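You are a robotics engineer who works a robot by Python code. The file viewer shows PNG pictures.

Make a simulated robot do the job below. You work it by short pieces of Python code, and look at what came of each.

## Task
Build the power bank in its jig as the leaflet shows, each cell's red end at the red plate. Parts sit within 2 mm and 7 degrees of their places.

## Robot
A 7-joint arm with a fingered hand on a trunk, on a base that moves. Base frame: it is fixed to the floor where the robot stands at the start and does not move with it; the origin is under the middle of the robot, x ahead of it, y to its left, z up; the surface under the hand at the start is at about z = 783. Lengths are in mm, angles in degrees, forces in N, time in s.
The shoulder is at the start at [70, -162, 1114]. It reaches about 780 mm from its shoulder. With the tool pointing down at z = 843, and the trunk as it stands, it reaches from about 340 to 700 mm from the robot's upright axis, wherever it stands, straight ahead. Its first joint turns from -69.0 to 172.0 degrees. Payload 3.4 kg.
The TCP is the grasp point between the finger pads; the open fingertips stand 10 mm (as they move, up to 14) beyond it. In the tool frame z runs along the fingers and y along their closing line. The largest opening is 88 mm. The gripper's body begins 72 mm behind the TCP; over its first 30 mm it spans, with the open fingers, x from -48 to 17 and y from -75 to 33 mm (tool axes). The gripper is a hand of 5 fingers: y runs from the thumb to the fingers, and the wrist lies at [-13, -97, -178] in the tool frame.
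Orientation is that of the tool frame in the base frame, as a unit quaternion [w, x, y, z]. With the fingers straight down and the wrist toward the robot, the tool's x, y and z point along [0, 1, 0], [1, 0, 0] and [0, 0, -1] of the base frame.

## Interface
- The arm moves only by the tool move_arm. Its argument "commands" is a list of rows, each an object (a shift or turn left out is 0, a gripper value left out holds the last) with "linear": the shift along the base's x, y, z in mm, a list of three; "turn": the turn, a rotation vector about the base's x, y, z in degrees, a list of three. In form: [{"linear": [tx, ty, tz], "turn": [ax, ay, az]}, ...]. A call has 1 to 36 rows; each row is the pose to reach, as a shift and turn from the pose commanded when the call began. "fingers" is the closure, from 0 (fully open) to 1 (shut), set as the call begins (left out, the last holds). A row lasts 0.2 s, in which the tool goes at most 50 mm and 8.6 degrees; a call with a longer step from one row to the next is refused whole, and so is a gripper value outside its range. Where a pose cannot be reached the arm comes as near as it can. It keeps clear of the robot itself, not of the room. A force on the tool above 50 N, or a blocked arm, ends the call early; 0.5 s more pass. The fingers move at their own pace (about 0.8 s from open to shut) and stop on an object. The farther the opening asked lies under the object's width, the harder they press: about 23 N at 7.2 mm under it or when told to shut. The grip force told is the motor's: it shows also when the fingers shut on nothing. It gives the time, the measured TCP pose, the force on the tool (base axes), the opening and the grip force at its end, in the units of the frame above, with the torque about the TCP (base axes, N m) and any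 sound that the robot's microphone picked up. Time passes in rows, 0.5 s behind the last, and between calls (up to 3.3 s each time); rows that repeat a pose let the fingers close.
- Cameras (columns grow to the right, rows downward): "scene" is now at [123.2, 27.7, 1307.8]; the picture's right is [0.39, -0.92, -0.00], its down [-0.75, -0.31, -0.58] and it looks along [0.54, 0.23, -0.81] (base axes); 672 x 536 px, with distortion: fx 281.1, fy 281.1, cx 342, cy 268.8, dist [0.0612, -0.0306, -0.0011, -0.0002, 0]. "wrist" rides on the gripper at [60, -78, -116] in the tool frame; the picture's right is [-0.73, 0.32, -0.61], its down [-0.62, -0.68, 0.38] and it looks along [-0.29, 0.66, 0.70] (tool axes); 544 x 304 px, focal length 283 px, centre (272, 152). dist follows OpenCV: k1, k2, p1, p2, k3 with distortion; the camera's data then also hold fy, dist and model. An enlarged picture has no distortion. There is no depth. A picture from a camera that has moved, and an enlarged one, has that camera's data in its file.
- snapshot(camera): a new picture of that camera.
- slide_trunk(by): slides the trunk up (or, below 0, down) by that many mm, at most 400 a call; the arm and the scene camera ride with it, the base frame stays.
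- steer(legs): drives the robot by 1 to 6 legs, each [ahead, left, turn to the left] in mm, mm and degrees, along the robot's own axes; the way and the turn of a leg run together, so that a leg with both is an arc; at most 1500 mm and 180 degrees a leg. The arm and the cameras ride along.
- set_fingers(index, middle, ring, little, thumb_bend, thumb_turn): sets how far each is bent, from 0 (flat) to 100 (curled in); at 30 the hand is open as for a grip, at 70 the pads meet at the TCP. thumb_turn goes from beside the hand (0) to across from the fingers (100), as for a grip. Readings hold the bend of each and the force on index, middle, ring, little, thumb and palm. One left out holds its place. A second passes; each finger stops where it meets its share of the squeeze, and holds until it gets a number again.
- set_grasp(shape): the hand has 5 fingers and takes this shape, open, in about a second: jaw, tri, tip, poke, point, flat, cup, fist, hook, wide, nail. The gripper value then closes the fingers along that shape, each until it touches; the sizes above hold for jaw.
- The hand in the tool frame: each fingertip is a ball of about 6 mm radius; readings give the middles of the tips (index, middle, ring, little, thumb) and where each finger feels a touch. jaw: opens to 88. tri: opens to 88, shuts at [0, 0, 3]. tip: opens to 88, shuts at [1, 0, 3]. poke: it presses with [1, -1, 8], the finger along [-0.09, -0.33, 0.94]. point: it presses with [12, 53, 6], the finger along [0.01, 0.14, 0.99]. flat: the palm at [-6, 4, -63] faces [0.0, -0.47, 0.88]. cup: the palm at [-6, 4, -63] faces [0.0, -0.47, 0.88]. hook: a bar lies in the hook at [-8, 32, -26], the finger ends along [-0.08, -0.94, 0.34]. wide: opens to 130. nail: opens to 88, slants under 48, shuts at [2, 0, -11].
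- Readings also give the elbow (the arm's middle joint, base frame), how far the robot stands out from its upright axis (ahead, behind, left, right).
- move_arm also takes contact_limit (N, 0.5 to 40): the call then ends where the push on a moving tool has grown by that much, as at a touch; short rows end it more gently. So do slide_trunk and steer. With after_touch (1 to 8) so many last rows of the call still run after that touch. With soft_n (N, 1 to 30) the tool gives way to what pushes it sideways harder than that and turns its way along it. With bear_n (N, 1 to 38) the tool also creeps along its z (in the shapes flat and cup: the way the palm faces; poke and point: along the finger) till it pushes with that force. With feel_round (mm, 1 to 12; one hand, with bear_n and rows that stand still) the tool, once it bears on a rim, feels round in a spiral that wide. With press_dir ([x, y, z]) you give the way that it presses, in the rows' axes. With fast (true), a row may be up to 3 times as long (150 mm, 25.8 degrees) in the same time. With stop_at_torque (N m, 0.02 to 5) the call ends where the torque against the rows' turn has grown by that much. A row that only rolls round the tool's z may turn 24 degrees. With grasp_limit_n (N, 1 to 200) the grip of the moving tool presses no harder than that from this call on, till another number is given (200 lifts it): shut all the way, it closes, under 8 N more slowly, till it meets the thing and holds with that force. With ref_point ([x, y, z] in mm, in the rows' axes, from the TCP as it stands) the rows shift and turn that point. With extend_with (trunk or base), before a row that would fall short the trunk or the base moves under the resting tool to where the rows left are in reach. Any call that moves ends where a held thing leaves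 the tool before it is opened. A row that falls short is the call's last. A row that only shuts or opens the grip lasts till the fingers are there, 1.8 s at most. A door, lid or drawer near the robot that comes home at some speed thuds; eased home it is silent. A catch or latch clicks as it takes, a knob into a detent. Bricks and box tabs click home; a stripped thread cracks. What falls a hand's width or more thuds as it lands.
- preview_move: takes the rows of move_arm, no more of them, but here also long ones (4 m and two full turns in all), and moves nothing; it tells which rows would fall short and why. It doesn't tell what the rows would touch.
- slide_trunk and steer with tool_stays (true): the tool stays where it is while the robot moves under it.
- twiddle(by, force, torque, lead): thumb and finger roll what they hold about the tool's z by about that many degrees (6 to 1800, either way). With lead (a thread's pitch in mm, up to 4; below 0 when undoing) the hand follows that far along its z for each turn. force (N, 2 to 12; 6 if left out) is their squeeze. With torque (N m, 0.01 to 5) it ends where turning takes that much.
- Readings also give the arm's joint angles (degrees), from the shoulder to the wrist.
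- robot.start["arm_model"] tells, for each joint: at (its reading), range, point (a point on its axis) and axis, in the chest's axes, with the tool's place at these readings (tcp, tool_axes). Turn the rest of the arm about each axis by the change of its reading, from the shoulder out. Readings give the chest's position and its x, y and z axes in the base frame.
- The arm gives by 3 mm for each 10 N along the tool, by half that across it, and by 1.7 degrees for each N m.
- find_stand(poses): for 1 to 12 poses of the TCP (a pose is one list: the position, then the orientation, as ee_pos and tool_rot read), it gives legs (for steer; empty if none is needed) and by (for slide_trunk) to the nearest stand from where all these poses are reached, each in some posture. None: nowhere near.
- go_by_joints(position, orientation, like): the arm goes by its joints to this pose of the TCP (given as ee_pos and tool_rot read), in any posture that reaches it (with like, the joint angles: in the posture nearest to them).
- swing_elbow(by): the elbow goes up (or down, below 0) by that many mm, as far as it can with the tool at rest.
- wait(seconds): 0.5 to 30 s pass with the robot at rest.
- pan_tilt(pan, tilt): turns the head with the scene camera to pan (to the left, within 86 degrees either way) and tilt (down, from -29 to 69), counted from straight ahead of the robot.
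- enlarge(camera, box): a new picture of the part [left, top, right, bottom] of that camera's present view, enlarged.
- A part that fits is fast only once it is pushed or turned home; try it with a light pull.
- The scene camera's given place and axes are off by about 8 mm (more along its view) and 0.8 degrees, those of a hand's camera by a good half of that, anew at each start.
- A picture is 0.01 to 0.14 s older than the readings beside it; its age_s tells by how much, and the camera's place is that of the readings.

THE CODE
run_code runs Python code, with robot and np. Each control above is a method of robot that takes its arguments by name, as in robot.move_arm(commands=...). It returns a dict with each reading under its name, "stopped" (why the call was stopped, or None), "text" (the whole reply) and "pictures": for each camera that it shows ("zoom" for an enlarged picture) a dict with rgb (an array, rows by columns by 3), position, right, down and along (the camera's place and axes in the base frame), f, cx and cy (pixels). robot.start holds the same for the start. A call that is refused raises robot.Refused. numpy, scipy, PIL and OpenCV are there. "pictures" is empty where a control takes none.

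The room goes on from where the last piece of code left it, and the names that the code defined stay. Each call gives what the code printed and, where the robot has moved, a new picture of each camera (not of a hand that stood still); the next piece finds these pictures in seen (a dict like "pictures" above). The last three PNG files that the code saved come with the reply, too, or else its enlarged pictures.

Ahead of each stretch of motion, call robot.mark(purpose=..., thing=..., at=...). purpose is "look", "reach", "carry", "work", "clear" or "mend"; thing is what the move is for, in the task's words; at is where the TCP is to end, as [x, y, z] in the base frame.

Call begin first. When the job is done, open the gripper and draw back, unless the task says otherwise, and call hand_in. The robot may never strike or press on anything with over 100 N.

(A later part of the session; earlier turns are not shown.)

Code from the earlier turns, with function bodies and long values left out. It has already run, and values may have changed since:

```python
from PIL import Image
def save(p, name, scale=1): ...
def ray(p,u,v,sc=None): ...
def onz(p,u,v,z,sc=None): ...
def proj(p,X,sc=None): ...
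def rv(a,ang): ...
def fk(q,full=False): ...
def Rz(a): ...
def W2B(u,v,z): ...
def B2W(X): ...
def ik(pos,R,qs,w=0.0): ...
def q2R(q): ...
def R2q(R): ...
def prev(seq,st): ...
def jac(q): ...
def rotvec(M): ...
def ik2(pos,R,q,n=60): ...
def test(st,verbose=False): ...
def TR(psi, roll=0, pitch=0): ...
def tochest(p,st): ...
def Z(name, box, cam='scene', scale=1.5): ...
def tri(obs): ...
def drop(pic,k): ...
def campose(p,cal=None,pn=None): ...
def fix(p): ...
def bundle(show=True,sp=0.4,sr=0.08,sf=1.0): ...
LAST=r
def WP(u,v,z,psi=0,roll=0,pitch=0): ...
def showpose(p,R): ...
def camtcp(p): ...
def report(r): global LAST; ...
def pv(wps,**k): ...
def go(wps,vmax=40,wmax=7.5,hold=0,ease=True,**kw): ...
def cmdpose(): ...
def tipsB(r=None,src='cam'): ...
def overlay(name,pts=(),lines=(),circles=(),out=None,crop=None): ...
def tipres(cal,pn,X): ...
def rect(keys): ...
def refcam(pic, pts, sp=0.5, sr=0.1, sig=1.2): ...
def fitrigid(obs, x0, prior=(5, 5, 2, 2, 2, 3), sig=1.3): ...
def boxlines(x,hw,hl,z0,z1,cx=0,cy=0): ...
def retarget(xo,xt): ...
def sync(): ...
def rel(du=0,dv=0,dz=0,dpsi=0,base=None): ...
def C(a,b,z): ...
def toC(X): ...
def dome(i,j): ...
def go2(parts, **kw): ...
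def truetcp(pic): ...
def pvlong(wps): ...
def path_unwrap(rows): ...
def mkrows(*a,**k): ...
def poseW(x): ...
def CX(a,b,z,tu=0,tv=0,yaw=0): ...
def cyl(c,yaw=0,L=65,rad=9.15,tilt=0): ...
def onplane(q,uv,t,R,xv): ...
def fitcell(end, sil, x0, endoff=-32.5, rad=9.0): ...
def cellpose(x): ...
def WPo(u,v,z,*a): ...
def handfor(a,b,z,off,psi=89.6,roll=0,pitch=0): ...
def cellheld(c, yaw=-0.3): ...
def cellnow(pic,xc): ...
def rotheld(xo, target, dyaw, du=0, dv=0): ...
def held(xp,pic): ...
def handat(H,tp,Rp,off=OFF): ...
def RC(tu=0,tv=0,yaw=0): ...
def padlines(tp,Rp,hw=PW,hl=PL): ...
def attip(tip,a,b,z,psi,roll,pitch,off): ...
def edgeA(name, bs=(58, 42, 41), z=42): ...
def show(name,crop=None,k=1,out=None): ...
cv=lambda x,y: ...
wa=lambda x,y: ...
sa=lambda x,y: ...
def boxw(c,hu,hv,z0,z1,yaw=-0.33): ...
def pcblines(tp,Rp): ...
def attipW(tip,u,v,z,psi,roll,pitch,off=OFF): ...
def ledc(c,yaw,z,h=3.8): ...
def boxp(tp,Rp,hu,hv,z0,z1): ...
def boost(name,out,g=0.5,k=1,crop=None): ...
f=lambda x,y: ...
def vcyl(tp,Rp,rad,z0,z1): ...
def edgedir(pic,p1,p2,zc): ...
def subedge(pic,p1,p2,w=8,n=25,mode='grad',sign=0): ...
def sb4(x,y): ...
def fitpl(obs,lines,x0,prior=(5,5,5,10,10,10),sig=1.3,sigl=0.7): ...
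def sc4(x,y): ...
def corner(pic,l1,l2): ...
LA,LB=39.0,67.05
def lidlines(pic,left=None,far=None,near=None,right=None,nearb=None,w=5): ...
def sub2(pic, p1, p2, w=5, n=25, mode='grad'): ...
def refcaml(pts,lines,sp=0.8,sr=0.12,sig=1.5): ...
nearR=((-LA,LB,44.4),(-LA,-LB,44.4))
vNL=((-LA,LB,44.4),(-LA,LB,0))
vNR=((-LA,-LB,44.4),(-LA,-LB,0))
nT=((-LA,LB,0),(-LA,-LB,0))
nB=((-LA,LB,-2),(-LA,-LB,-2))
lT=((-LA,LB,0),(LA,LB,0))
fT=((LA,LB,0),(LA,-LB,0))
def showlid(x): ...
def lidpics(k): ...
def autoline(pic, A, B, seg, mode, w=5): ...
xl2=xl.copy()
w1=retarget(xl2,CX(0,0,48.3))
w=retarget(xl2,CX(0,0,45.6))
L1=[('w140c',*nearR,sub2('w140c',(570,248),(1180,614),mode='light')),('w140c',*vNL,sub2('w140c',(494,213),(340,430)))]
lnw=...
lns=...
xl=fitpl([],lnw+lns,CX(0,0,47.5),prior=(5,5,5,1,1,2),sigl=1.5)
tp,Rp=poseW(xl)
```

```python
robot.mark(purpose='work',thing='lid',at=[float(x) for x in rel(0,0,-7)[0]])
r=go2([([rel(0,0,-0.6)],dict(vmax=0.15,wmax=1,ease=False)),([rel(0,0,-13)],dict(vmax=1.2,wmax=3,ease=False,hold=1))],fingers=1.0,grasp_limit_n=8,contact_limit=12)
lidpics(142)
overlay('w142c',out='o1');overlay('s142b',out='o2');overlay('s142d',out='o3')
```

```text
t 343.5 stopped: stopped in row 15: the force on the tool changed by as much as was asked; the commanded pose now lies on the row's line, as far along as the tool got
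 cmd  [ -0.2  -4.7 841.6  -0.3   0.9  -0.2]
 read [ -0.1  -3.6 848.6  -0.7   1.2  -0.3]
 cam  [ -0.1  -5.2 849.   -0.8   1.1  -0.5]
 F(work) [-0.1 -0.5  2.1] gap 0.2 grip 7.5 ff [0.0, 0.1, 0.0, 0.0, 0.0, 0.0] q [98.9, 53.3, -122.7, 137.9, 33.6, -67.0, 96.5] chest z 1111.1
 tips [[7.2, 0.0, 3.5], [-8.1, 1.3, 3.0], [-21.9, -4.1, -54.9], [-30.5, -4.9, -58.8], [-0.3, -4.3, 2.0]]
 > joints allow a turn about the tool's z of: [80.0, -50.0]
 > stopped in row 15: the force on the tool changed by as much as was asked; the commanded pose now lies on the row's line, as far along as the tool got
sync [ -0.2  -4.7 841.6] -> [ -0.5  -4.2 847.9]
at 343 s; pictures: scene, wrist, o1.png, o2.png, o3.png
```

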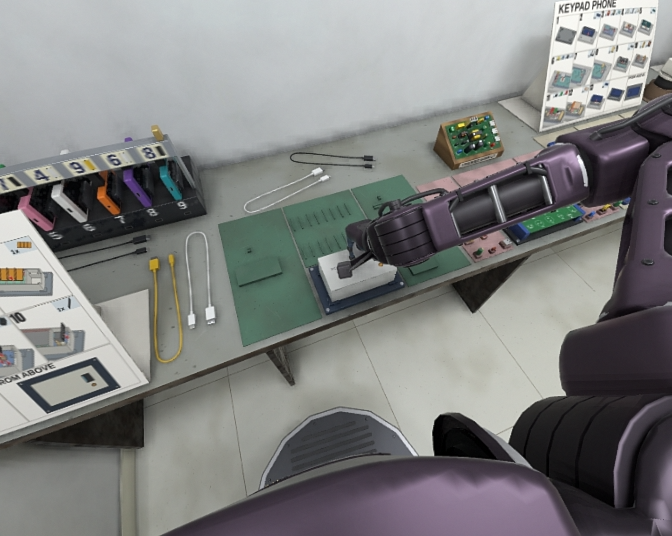

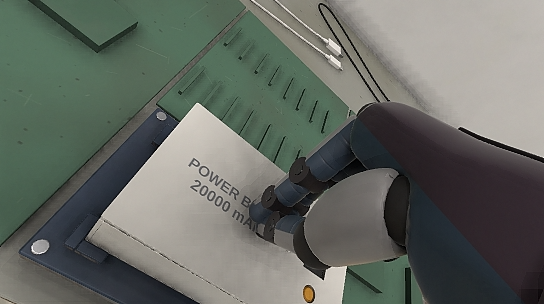

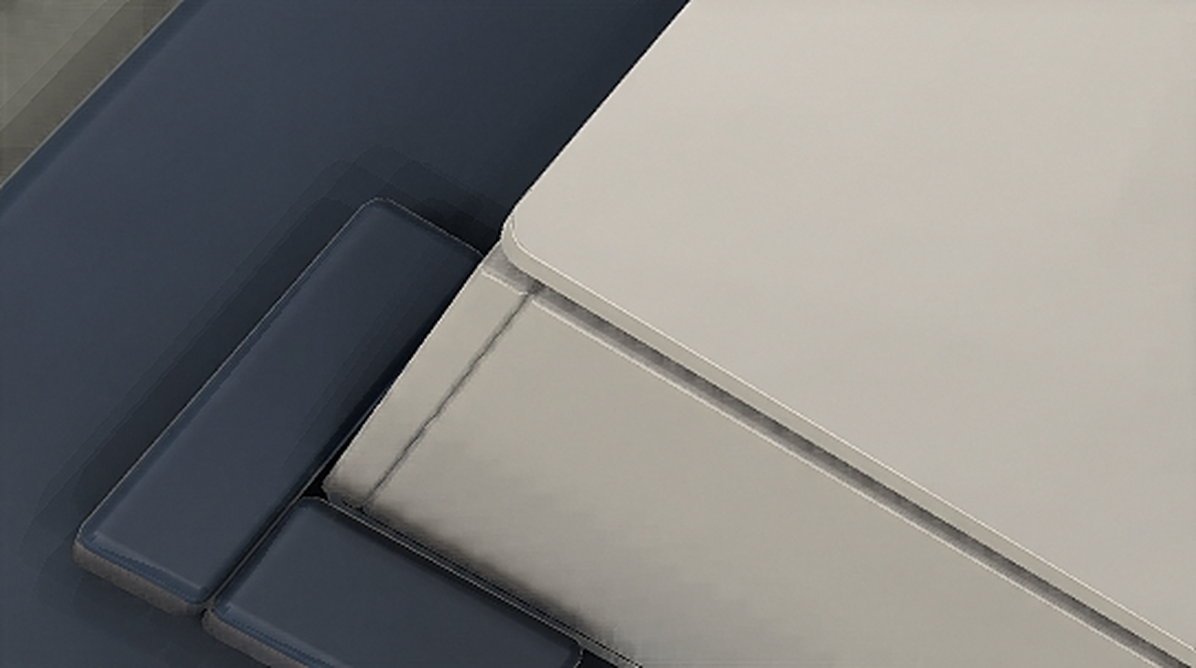

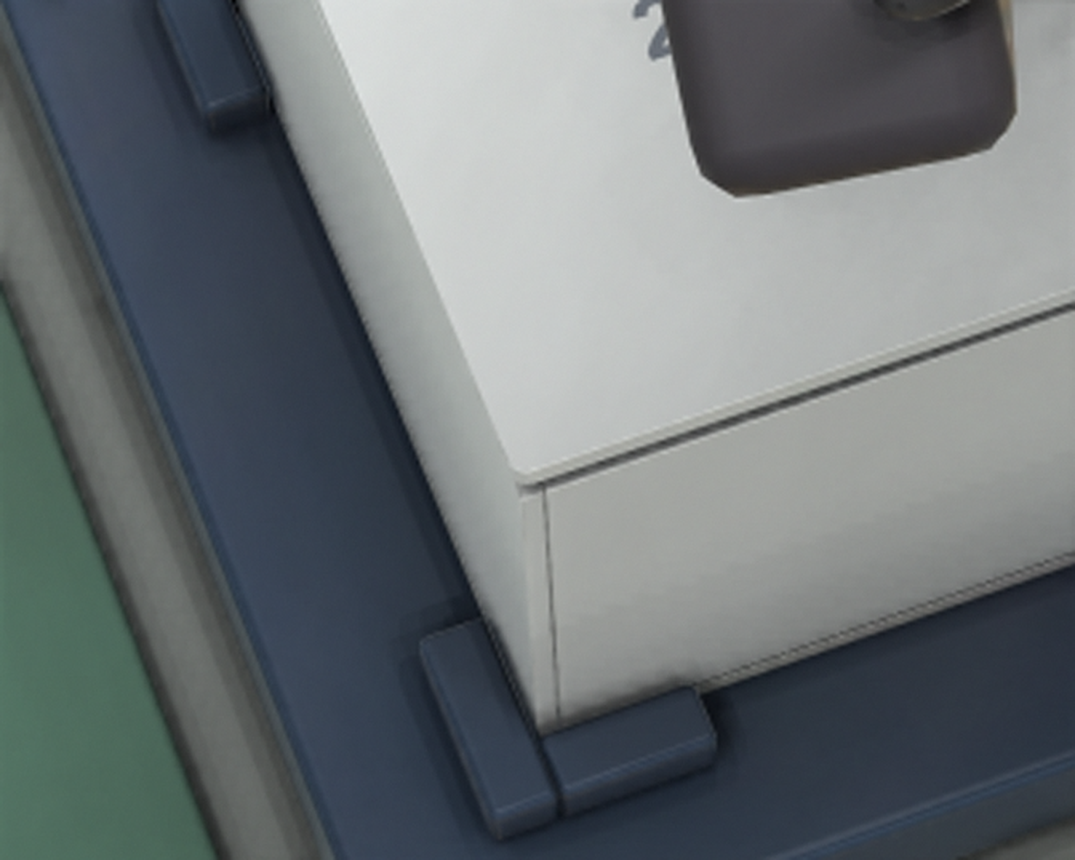

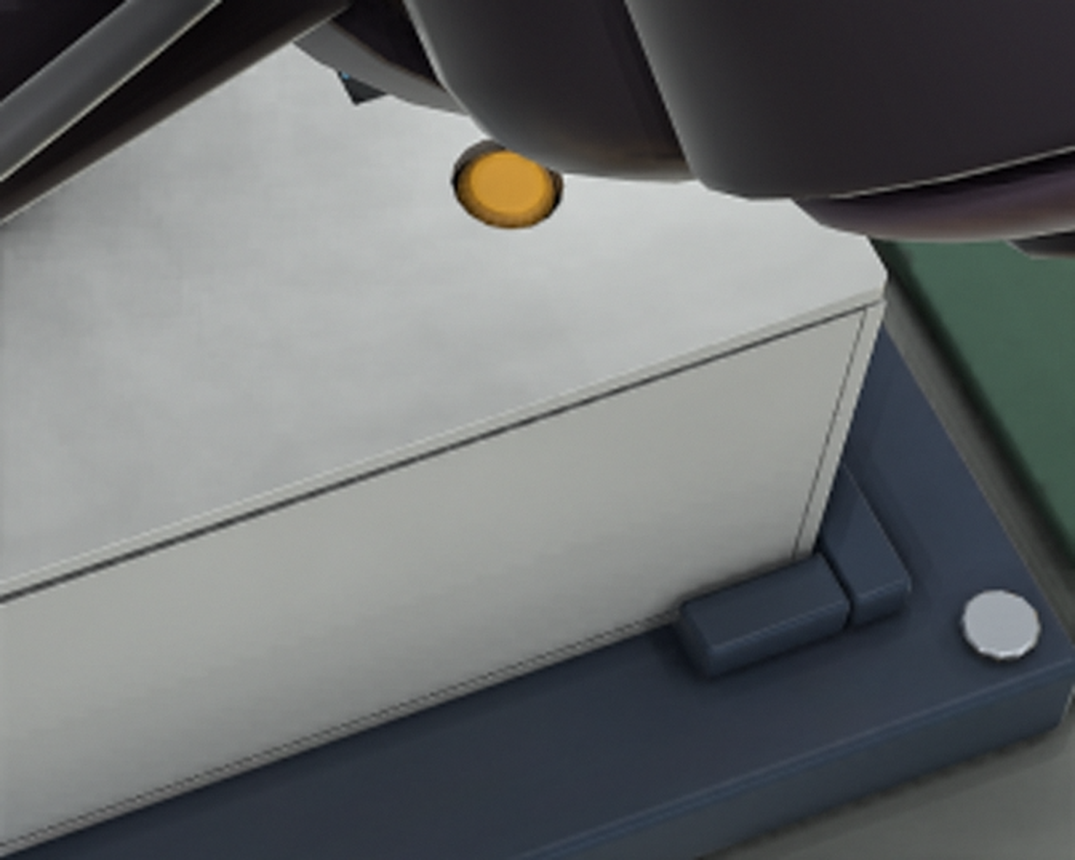

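```python
r=go2([([rel(0,0,-14)],dict(vmax=1.2,wmax=3,ease=False,hold=1))],contact_limit=20)
lidpics(143)
overlay('w143c',out='o1');overlay('s143b',out='o2');overlay('s143d',out='o3')
```

```text
t 346.1 stopped: stopped in row 10: the force on the tool changed by as much as was asked; the commanded pose now lies on the row's line, as far along as the tool got
 cmd  [ -0.5  -4.2 833.9  -0.3   0.9  -0.2]
 read [  0.3  -4.3 848.5  -0.7   1.2  -0.3]
 cam  [  0.2  -4.8 848.2  -0.6   1.   -0.6]
 F(work) [1.3 0.  3.6] gap 0.2 grip 7.8 ff [0.1, 0.0, 0.1, 0.0, 0.0, 0.0] q [98.3, 53.4, -122.3, 137.7, 33.4, -67.1, 96.3] chest z 1111.0
 tips [[7.1, 0.5, 3.0], [-8.1, 1.3, 3.0], [-21.9, -4.1, -54.9], [-30.5, -4.9, -58.8], [-0.9, -2.5, 1.7]]
 > joints allow a turn about the tool's z of: [80.0, -50.0]
 > heard: snap
 > stopped in row 10: the force on the tool changed by as much as was asked; the commanded pose now lies on the row's line, as far along as the tool got
sync [ -0.5  -4.2 833.9] -> [ -0.5  -4.1 845.5]
at 346 s; pictures: scene, wrist, o1.png, o2.png, o3.png
```

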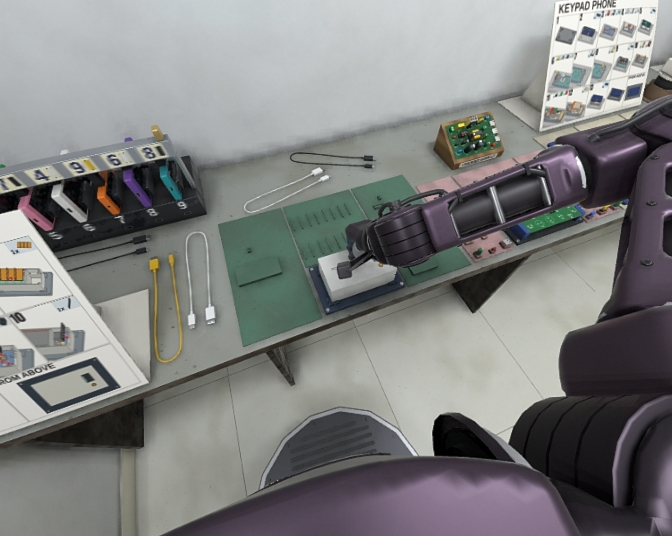

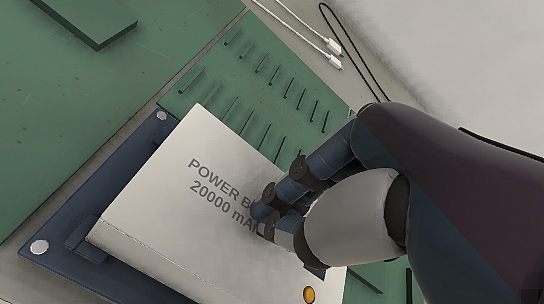

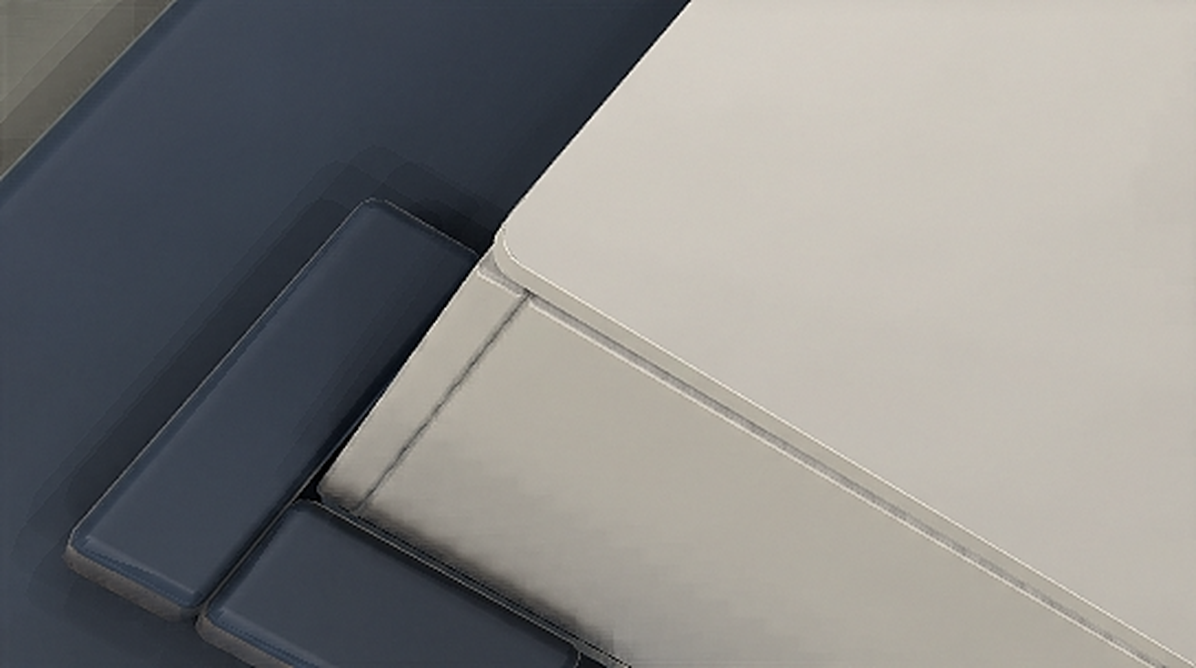

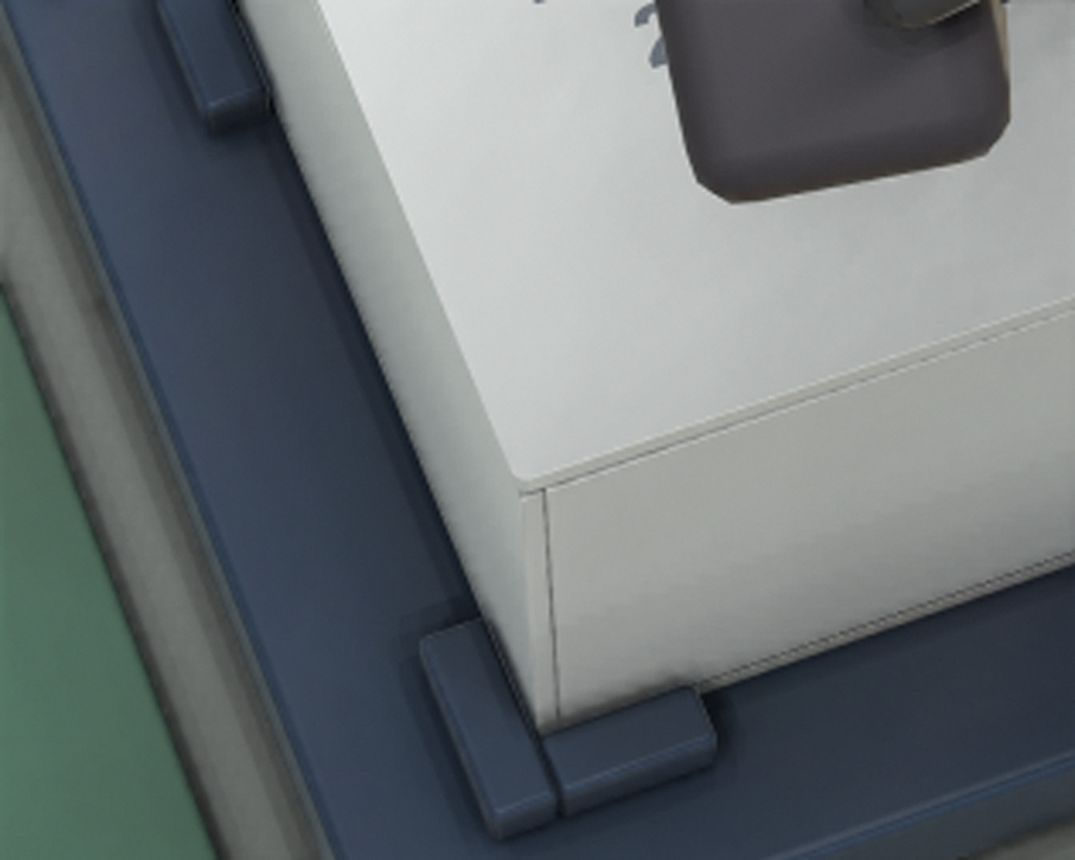

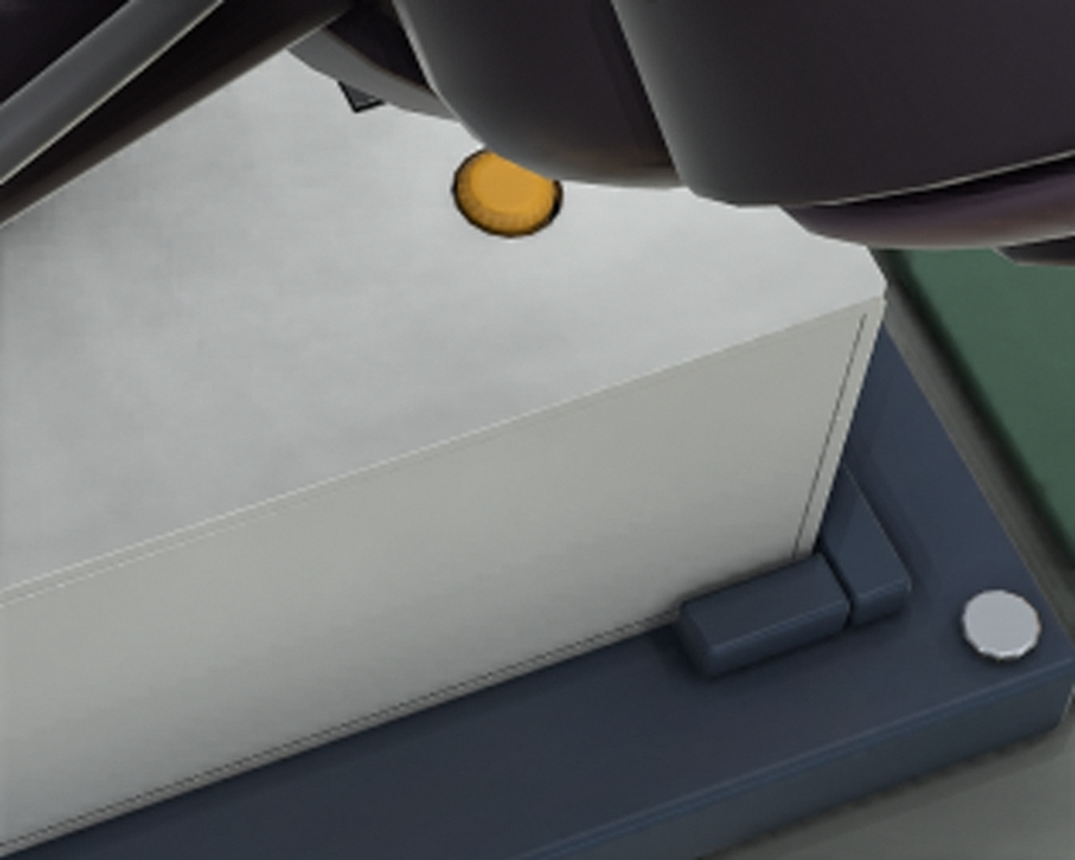

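```python
end=WP(30,-140,935,5,0,0)
robot.mark(purpose='clear',thing='lid',at=[float(x) for x in end[0]])
r=go2([([rel(0,0,22)],dict(vmax=11,wmax=5,ease=False))])
wps=[WP(8,-40,905,1,0.5,0),end]
pv(wps,vmax=30)
r=go2([(wps,dict(vmax=28,wmax=5,ease=True))],fingers=0.0,grasp_limit_n=200)
Z('s144a',[300,225,405,315],'scene',1.9)
Z('s144b',[356,238,402,280],'scene',1.8)
Image.fromarray(robot.snapshot(camera='scene')['pictures']['scene']['rgb']).resize((1344,1072),Image.LANCZOS).save('o3.png')
```

```text
t 346.9 stopped: None
 cmd  [ -0.5  -4.1 867.5  -0.3   0.9  -0.2]
 read [ -0.6  -2.3 866.7  -0.7   1.2  -0.3]
 cam  [ -2.5  -5.8 867.5  -0.8   1.2  -0.5]
 F(work) [ 0.   0.6 -0.6] gap 0.2 grip 7.9 ff [0.0, 0.0, 0.0, 0.0, 0.0, 0.0] q [101.4, 54.4, -120.8, 139.4, 37.7, -68.1, 94.5] chest z 1111.2
 tips [[7.1, 0.5, 3.0], [-8.1, 1.3, 3.0], [-21.9, -4.1, -54.9], [-30.5, -4.9, -58.8], [-0.9, -2.5, 1.7]]
 > joints allow a turn about the tool's z of: [90.0, -50.0]
7 rows: every row is in reach
t 349.0 stopped: None
 cmd  [  30. -140.  935.    5.    0.    0.]
 read [  28.8 -139.5  935.6    4.9   -0.    -0.4]
 cam  [  29.4 -141.7  936.4    4.8   -0.2   -0.5]
 F(work) [ 0.  -0.1 -0.7] gap 83.2 grip 0.1 ff [0.0, 0.1, 0.0, 0.0, 0.1, 0.0] q [117.7, 76.7, -120.9, 123.5, 68.1, -53.8, 43.3] chest z 1111.6
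 tips [[7.4, 50.1, 1.8], [-7.1, 50.3, 3.4], [-21.3, -5.9, -45.5], [-30.9, -7.4, -51.9], [0.6, -50.3, 1.2]]
 > joints allow a turn about the tool's z of: [80.0, -110.0]
at 349 s; pictures: scene, wrist, s144a.png, s144b.png, o3.png
```

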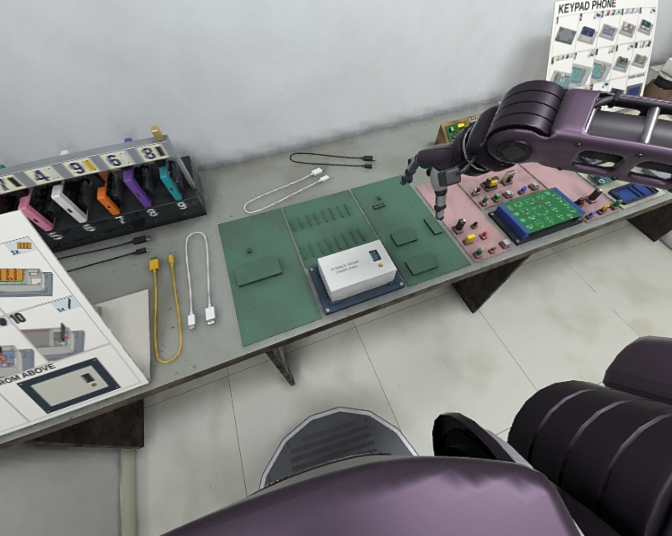

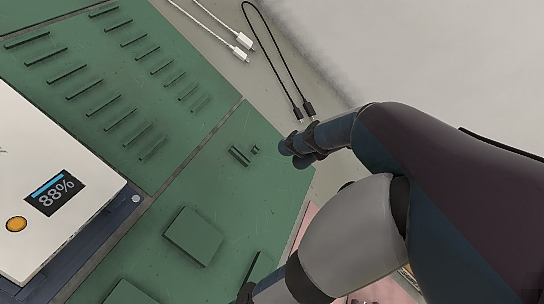

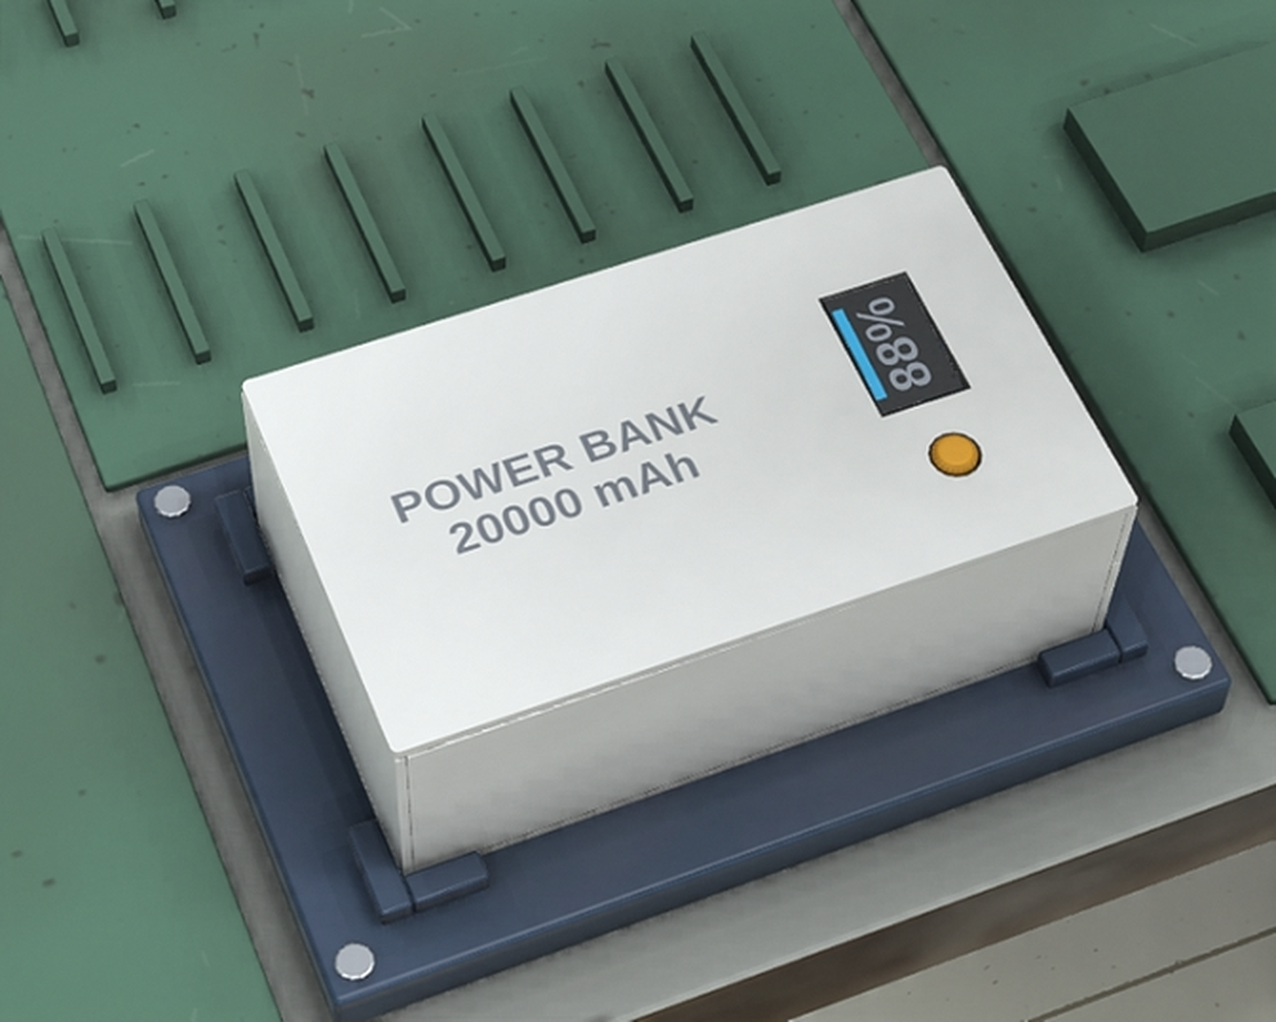

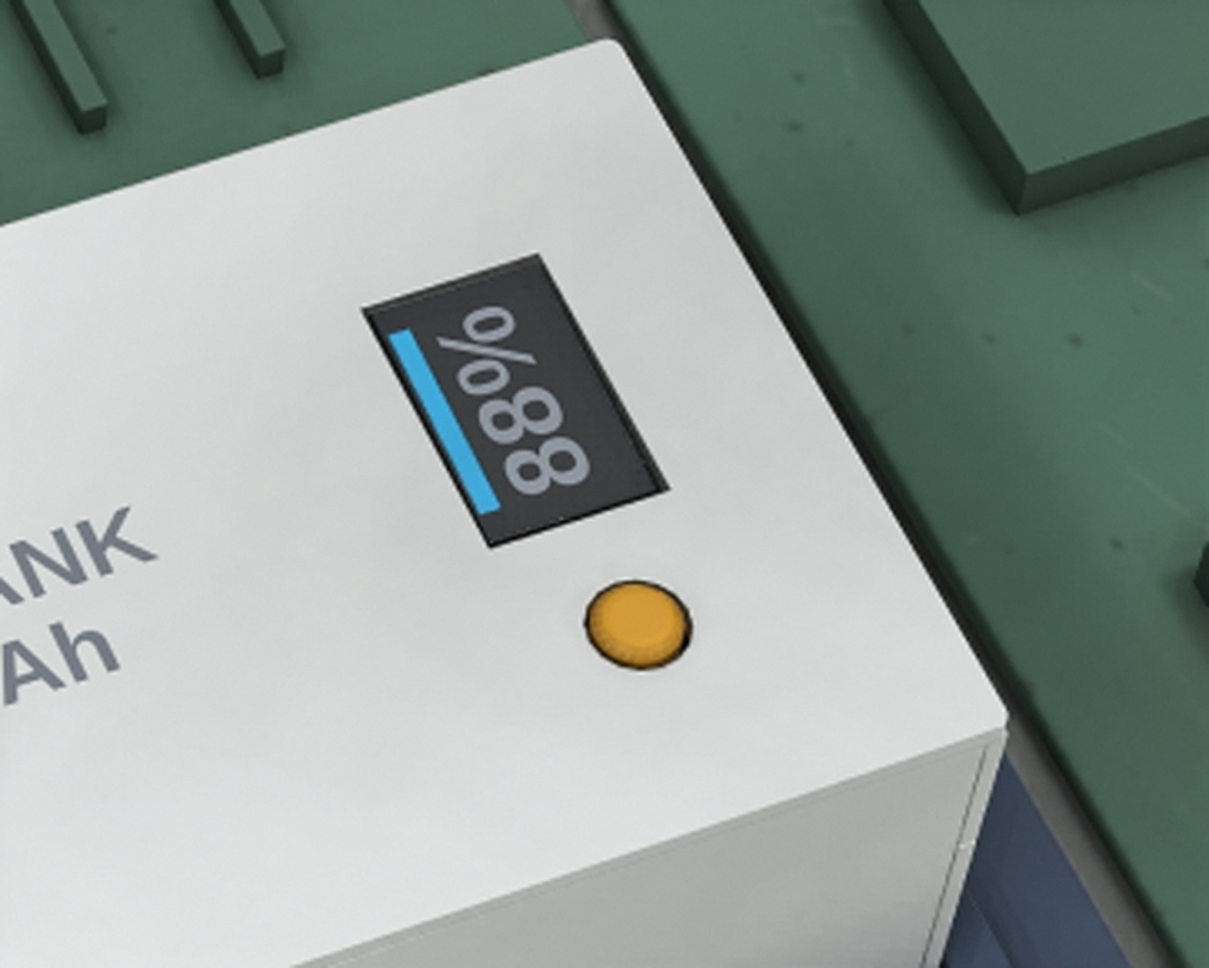

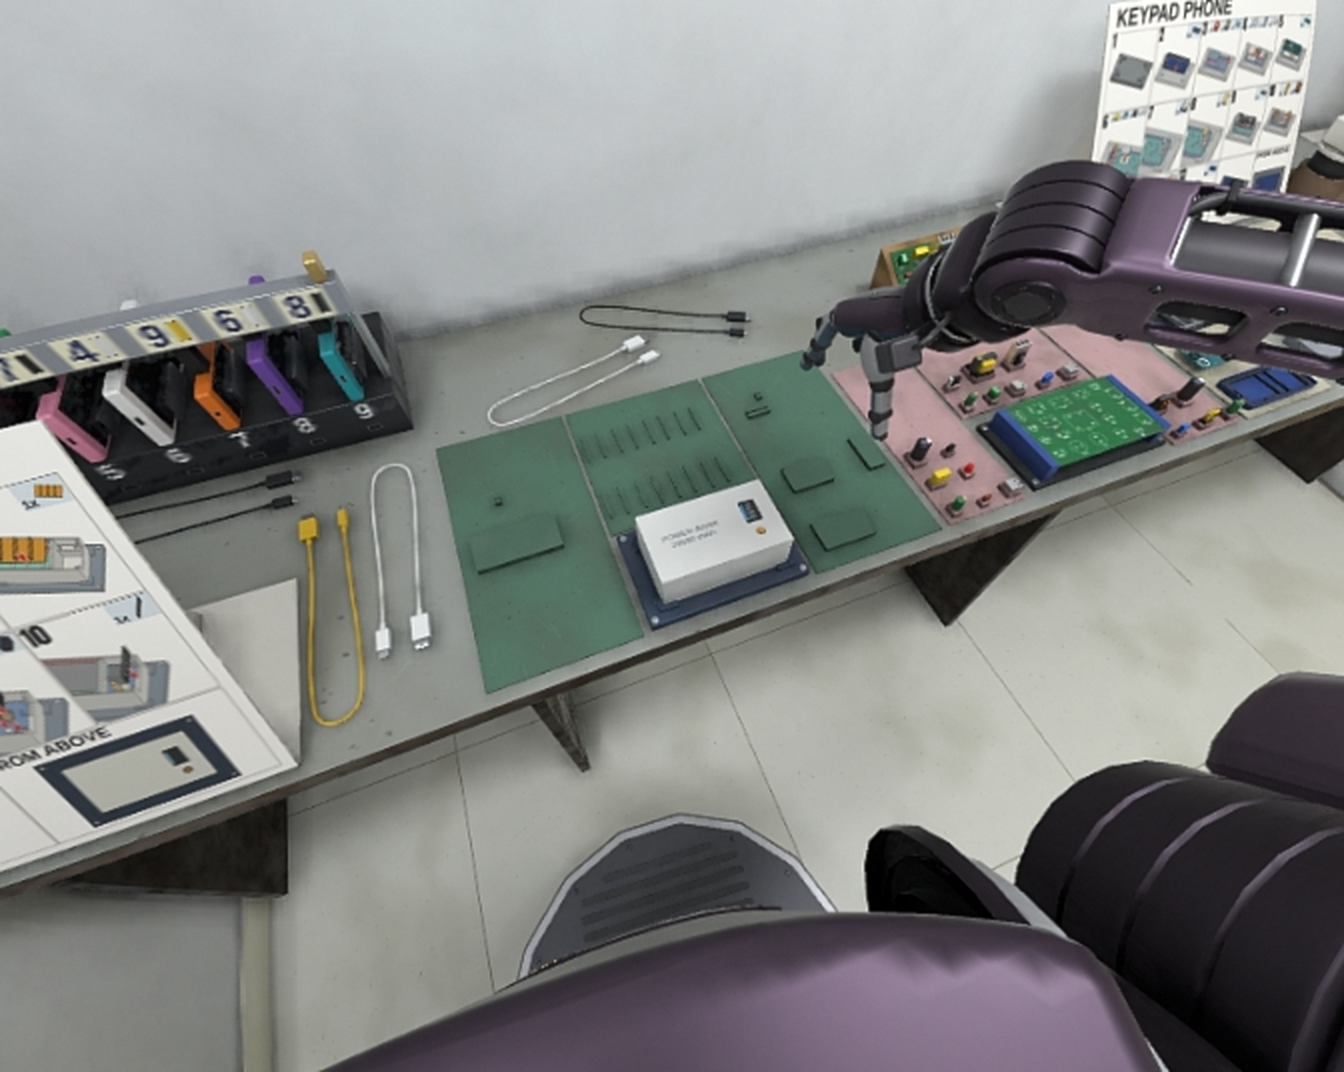

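```python
Z('s145l',[62,360,118,405],'scene',1.6)
Z('w145a',[0,150,170,304],'wrist',2.2); boost('w145a','o1',0.65,1,None)
Z('s145m',[215,165,480,350],'scene',1.9)
overlay('s145l',out='o2'); overlay('s145m',out='o3')
```

```text
at 349 s; pictures: s145m.png, o2.png, o3.png
```

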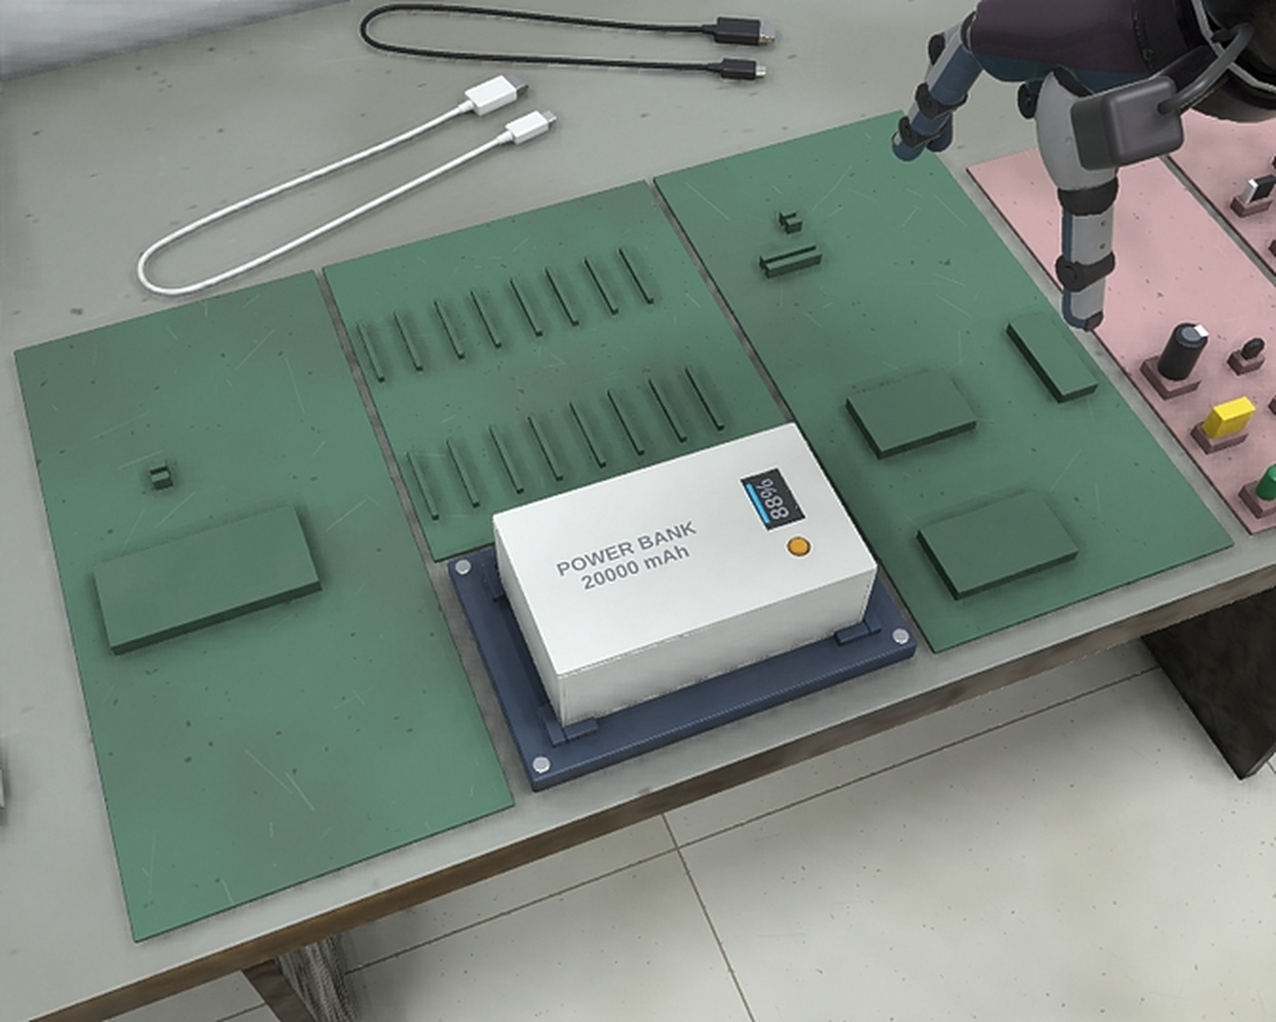

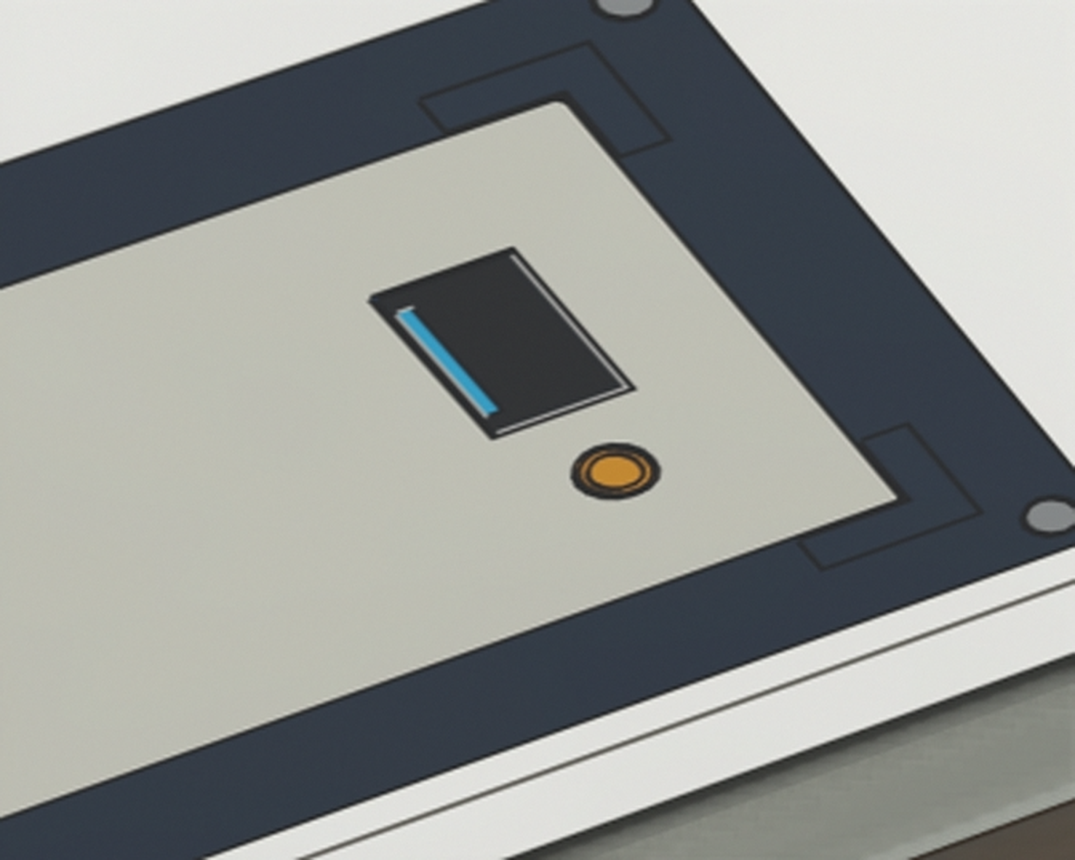

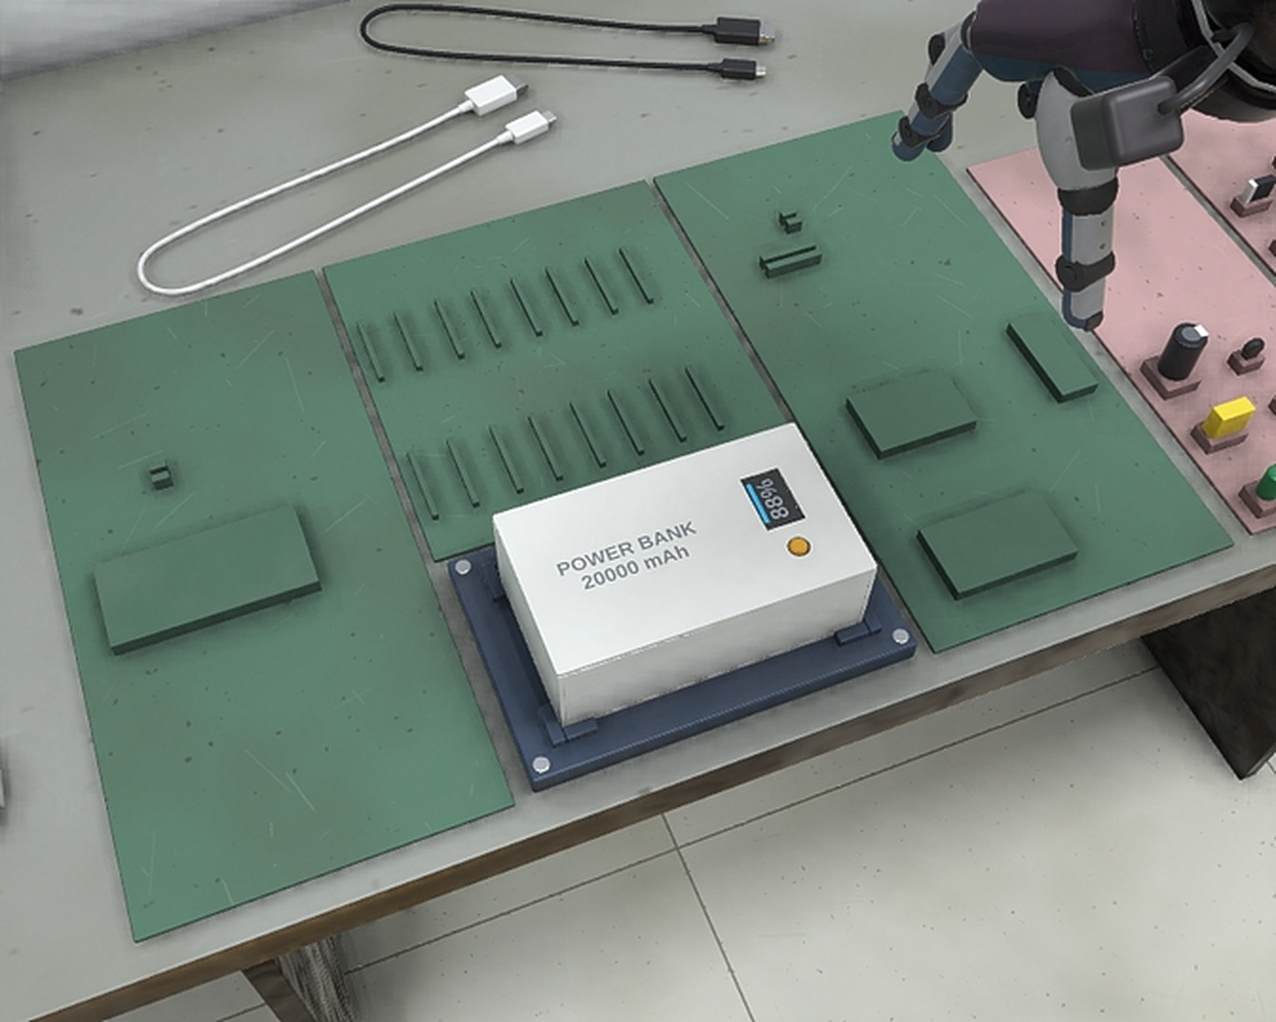

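Request:
hand_in()

```text
Handed in.
```

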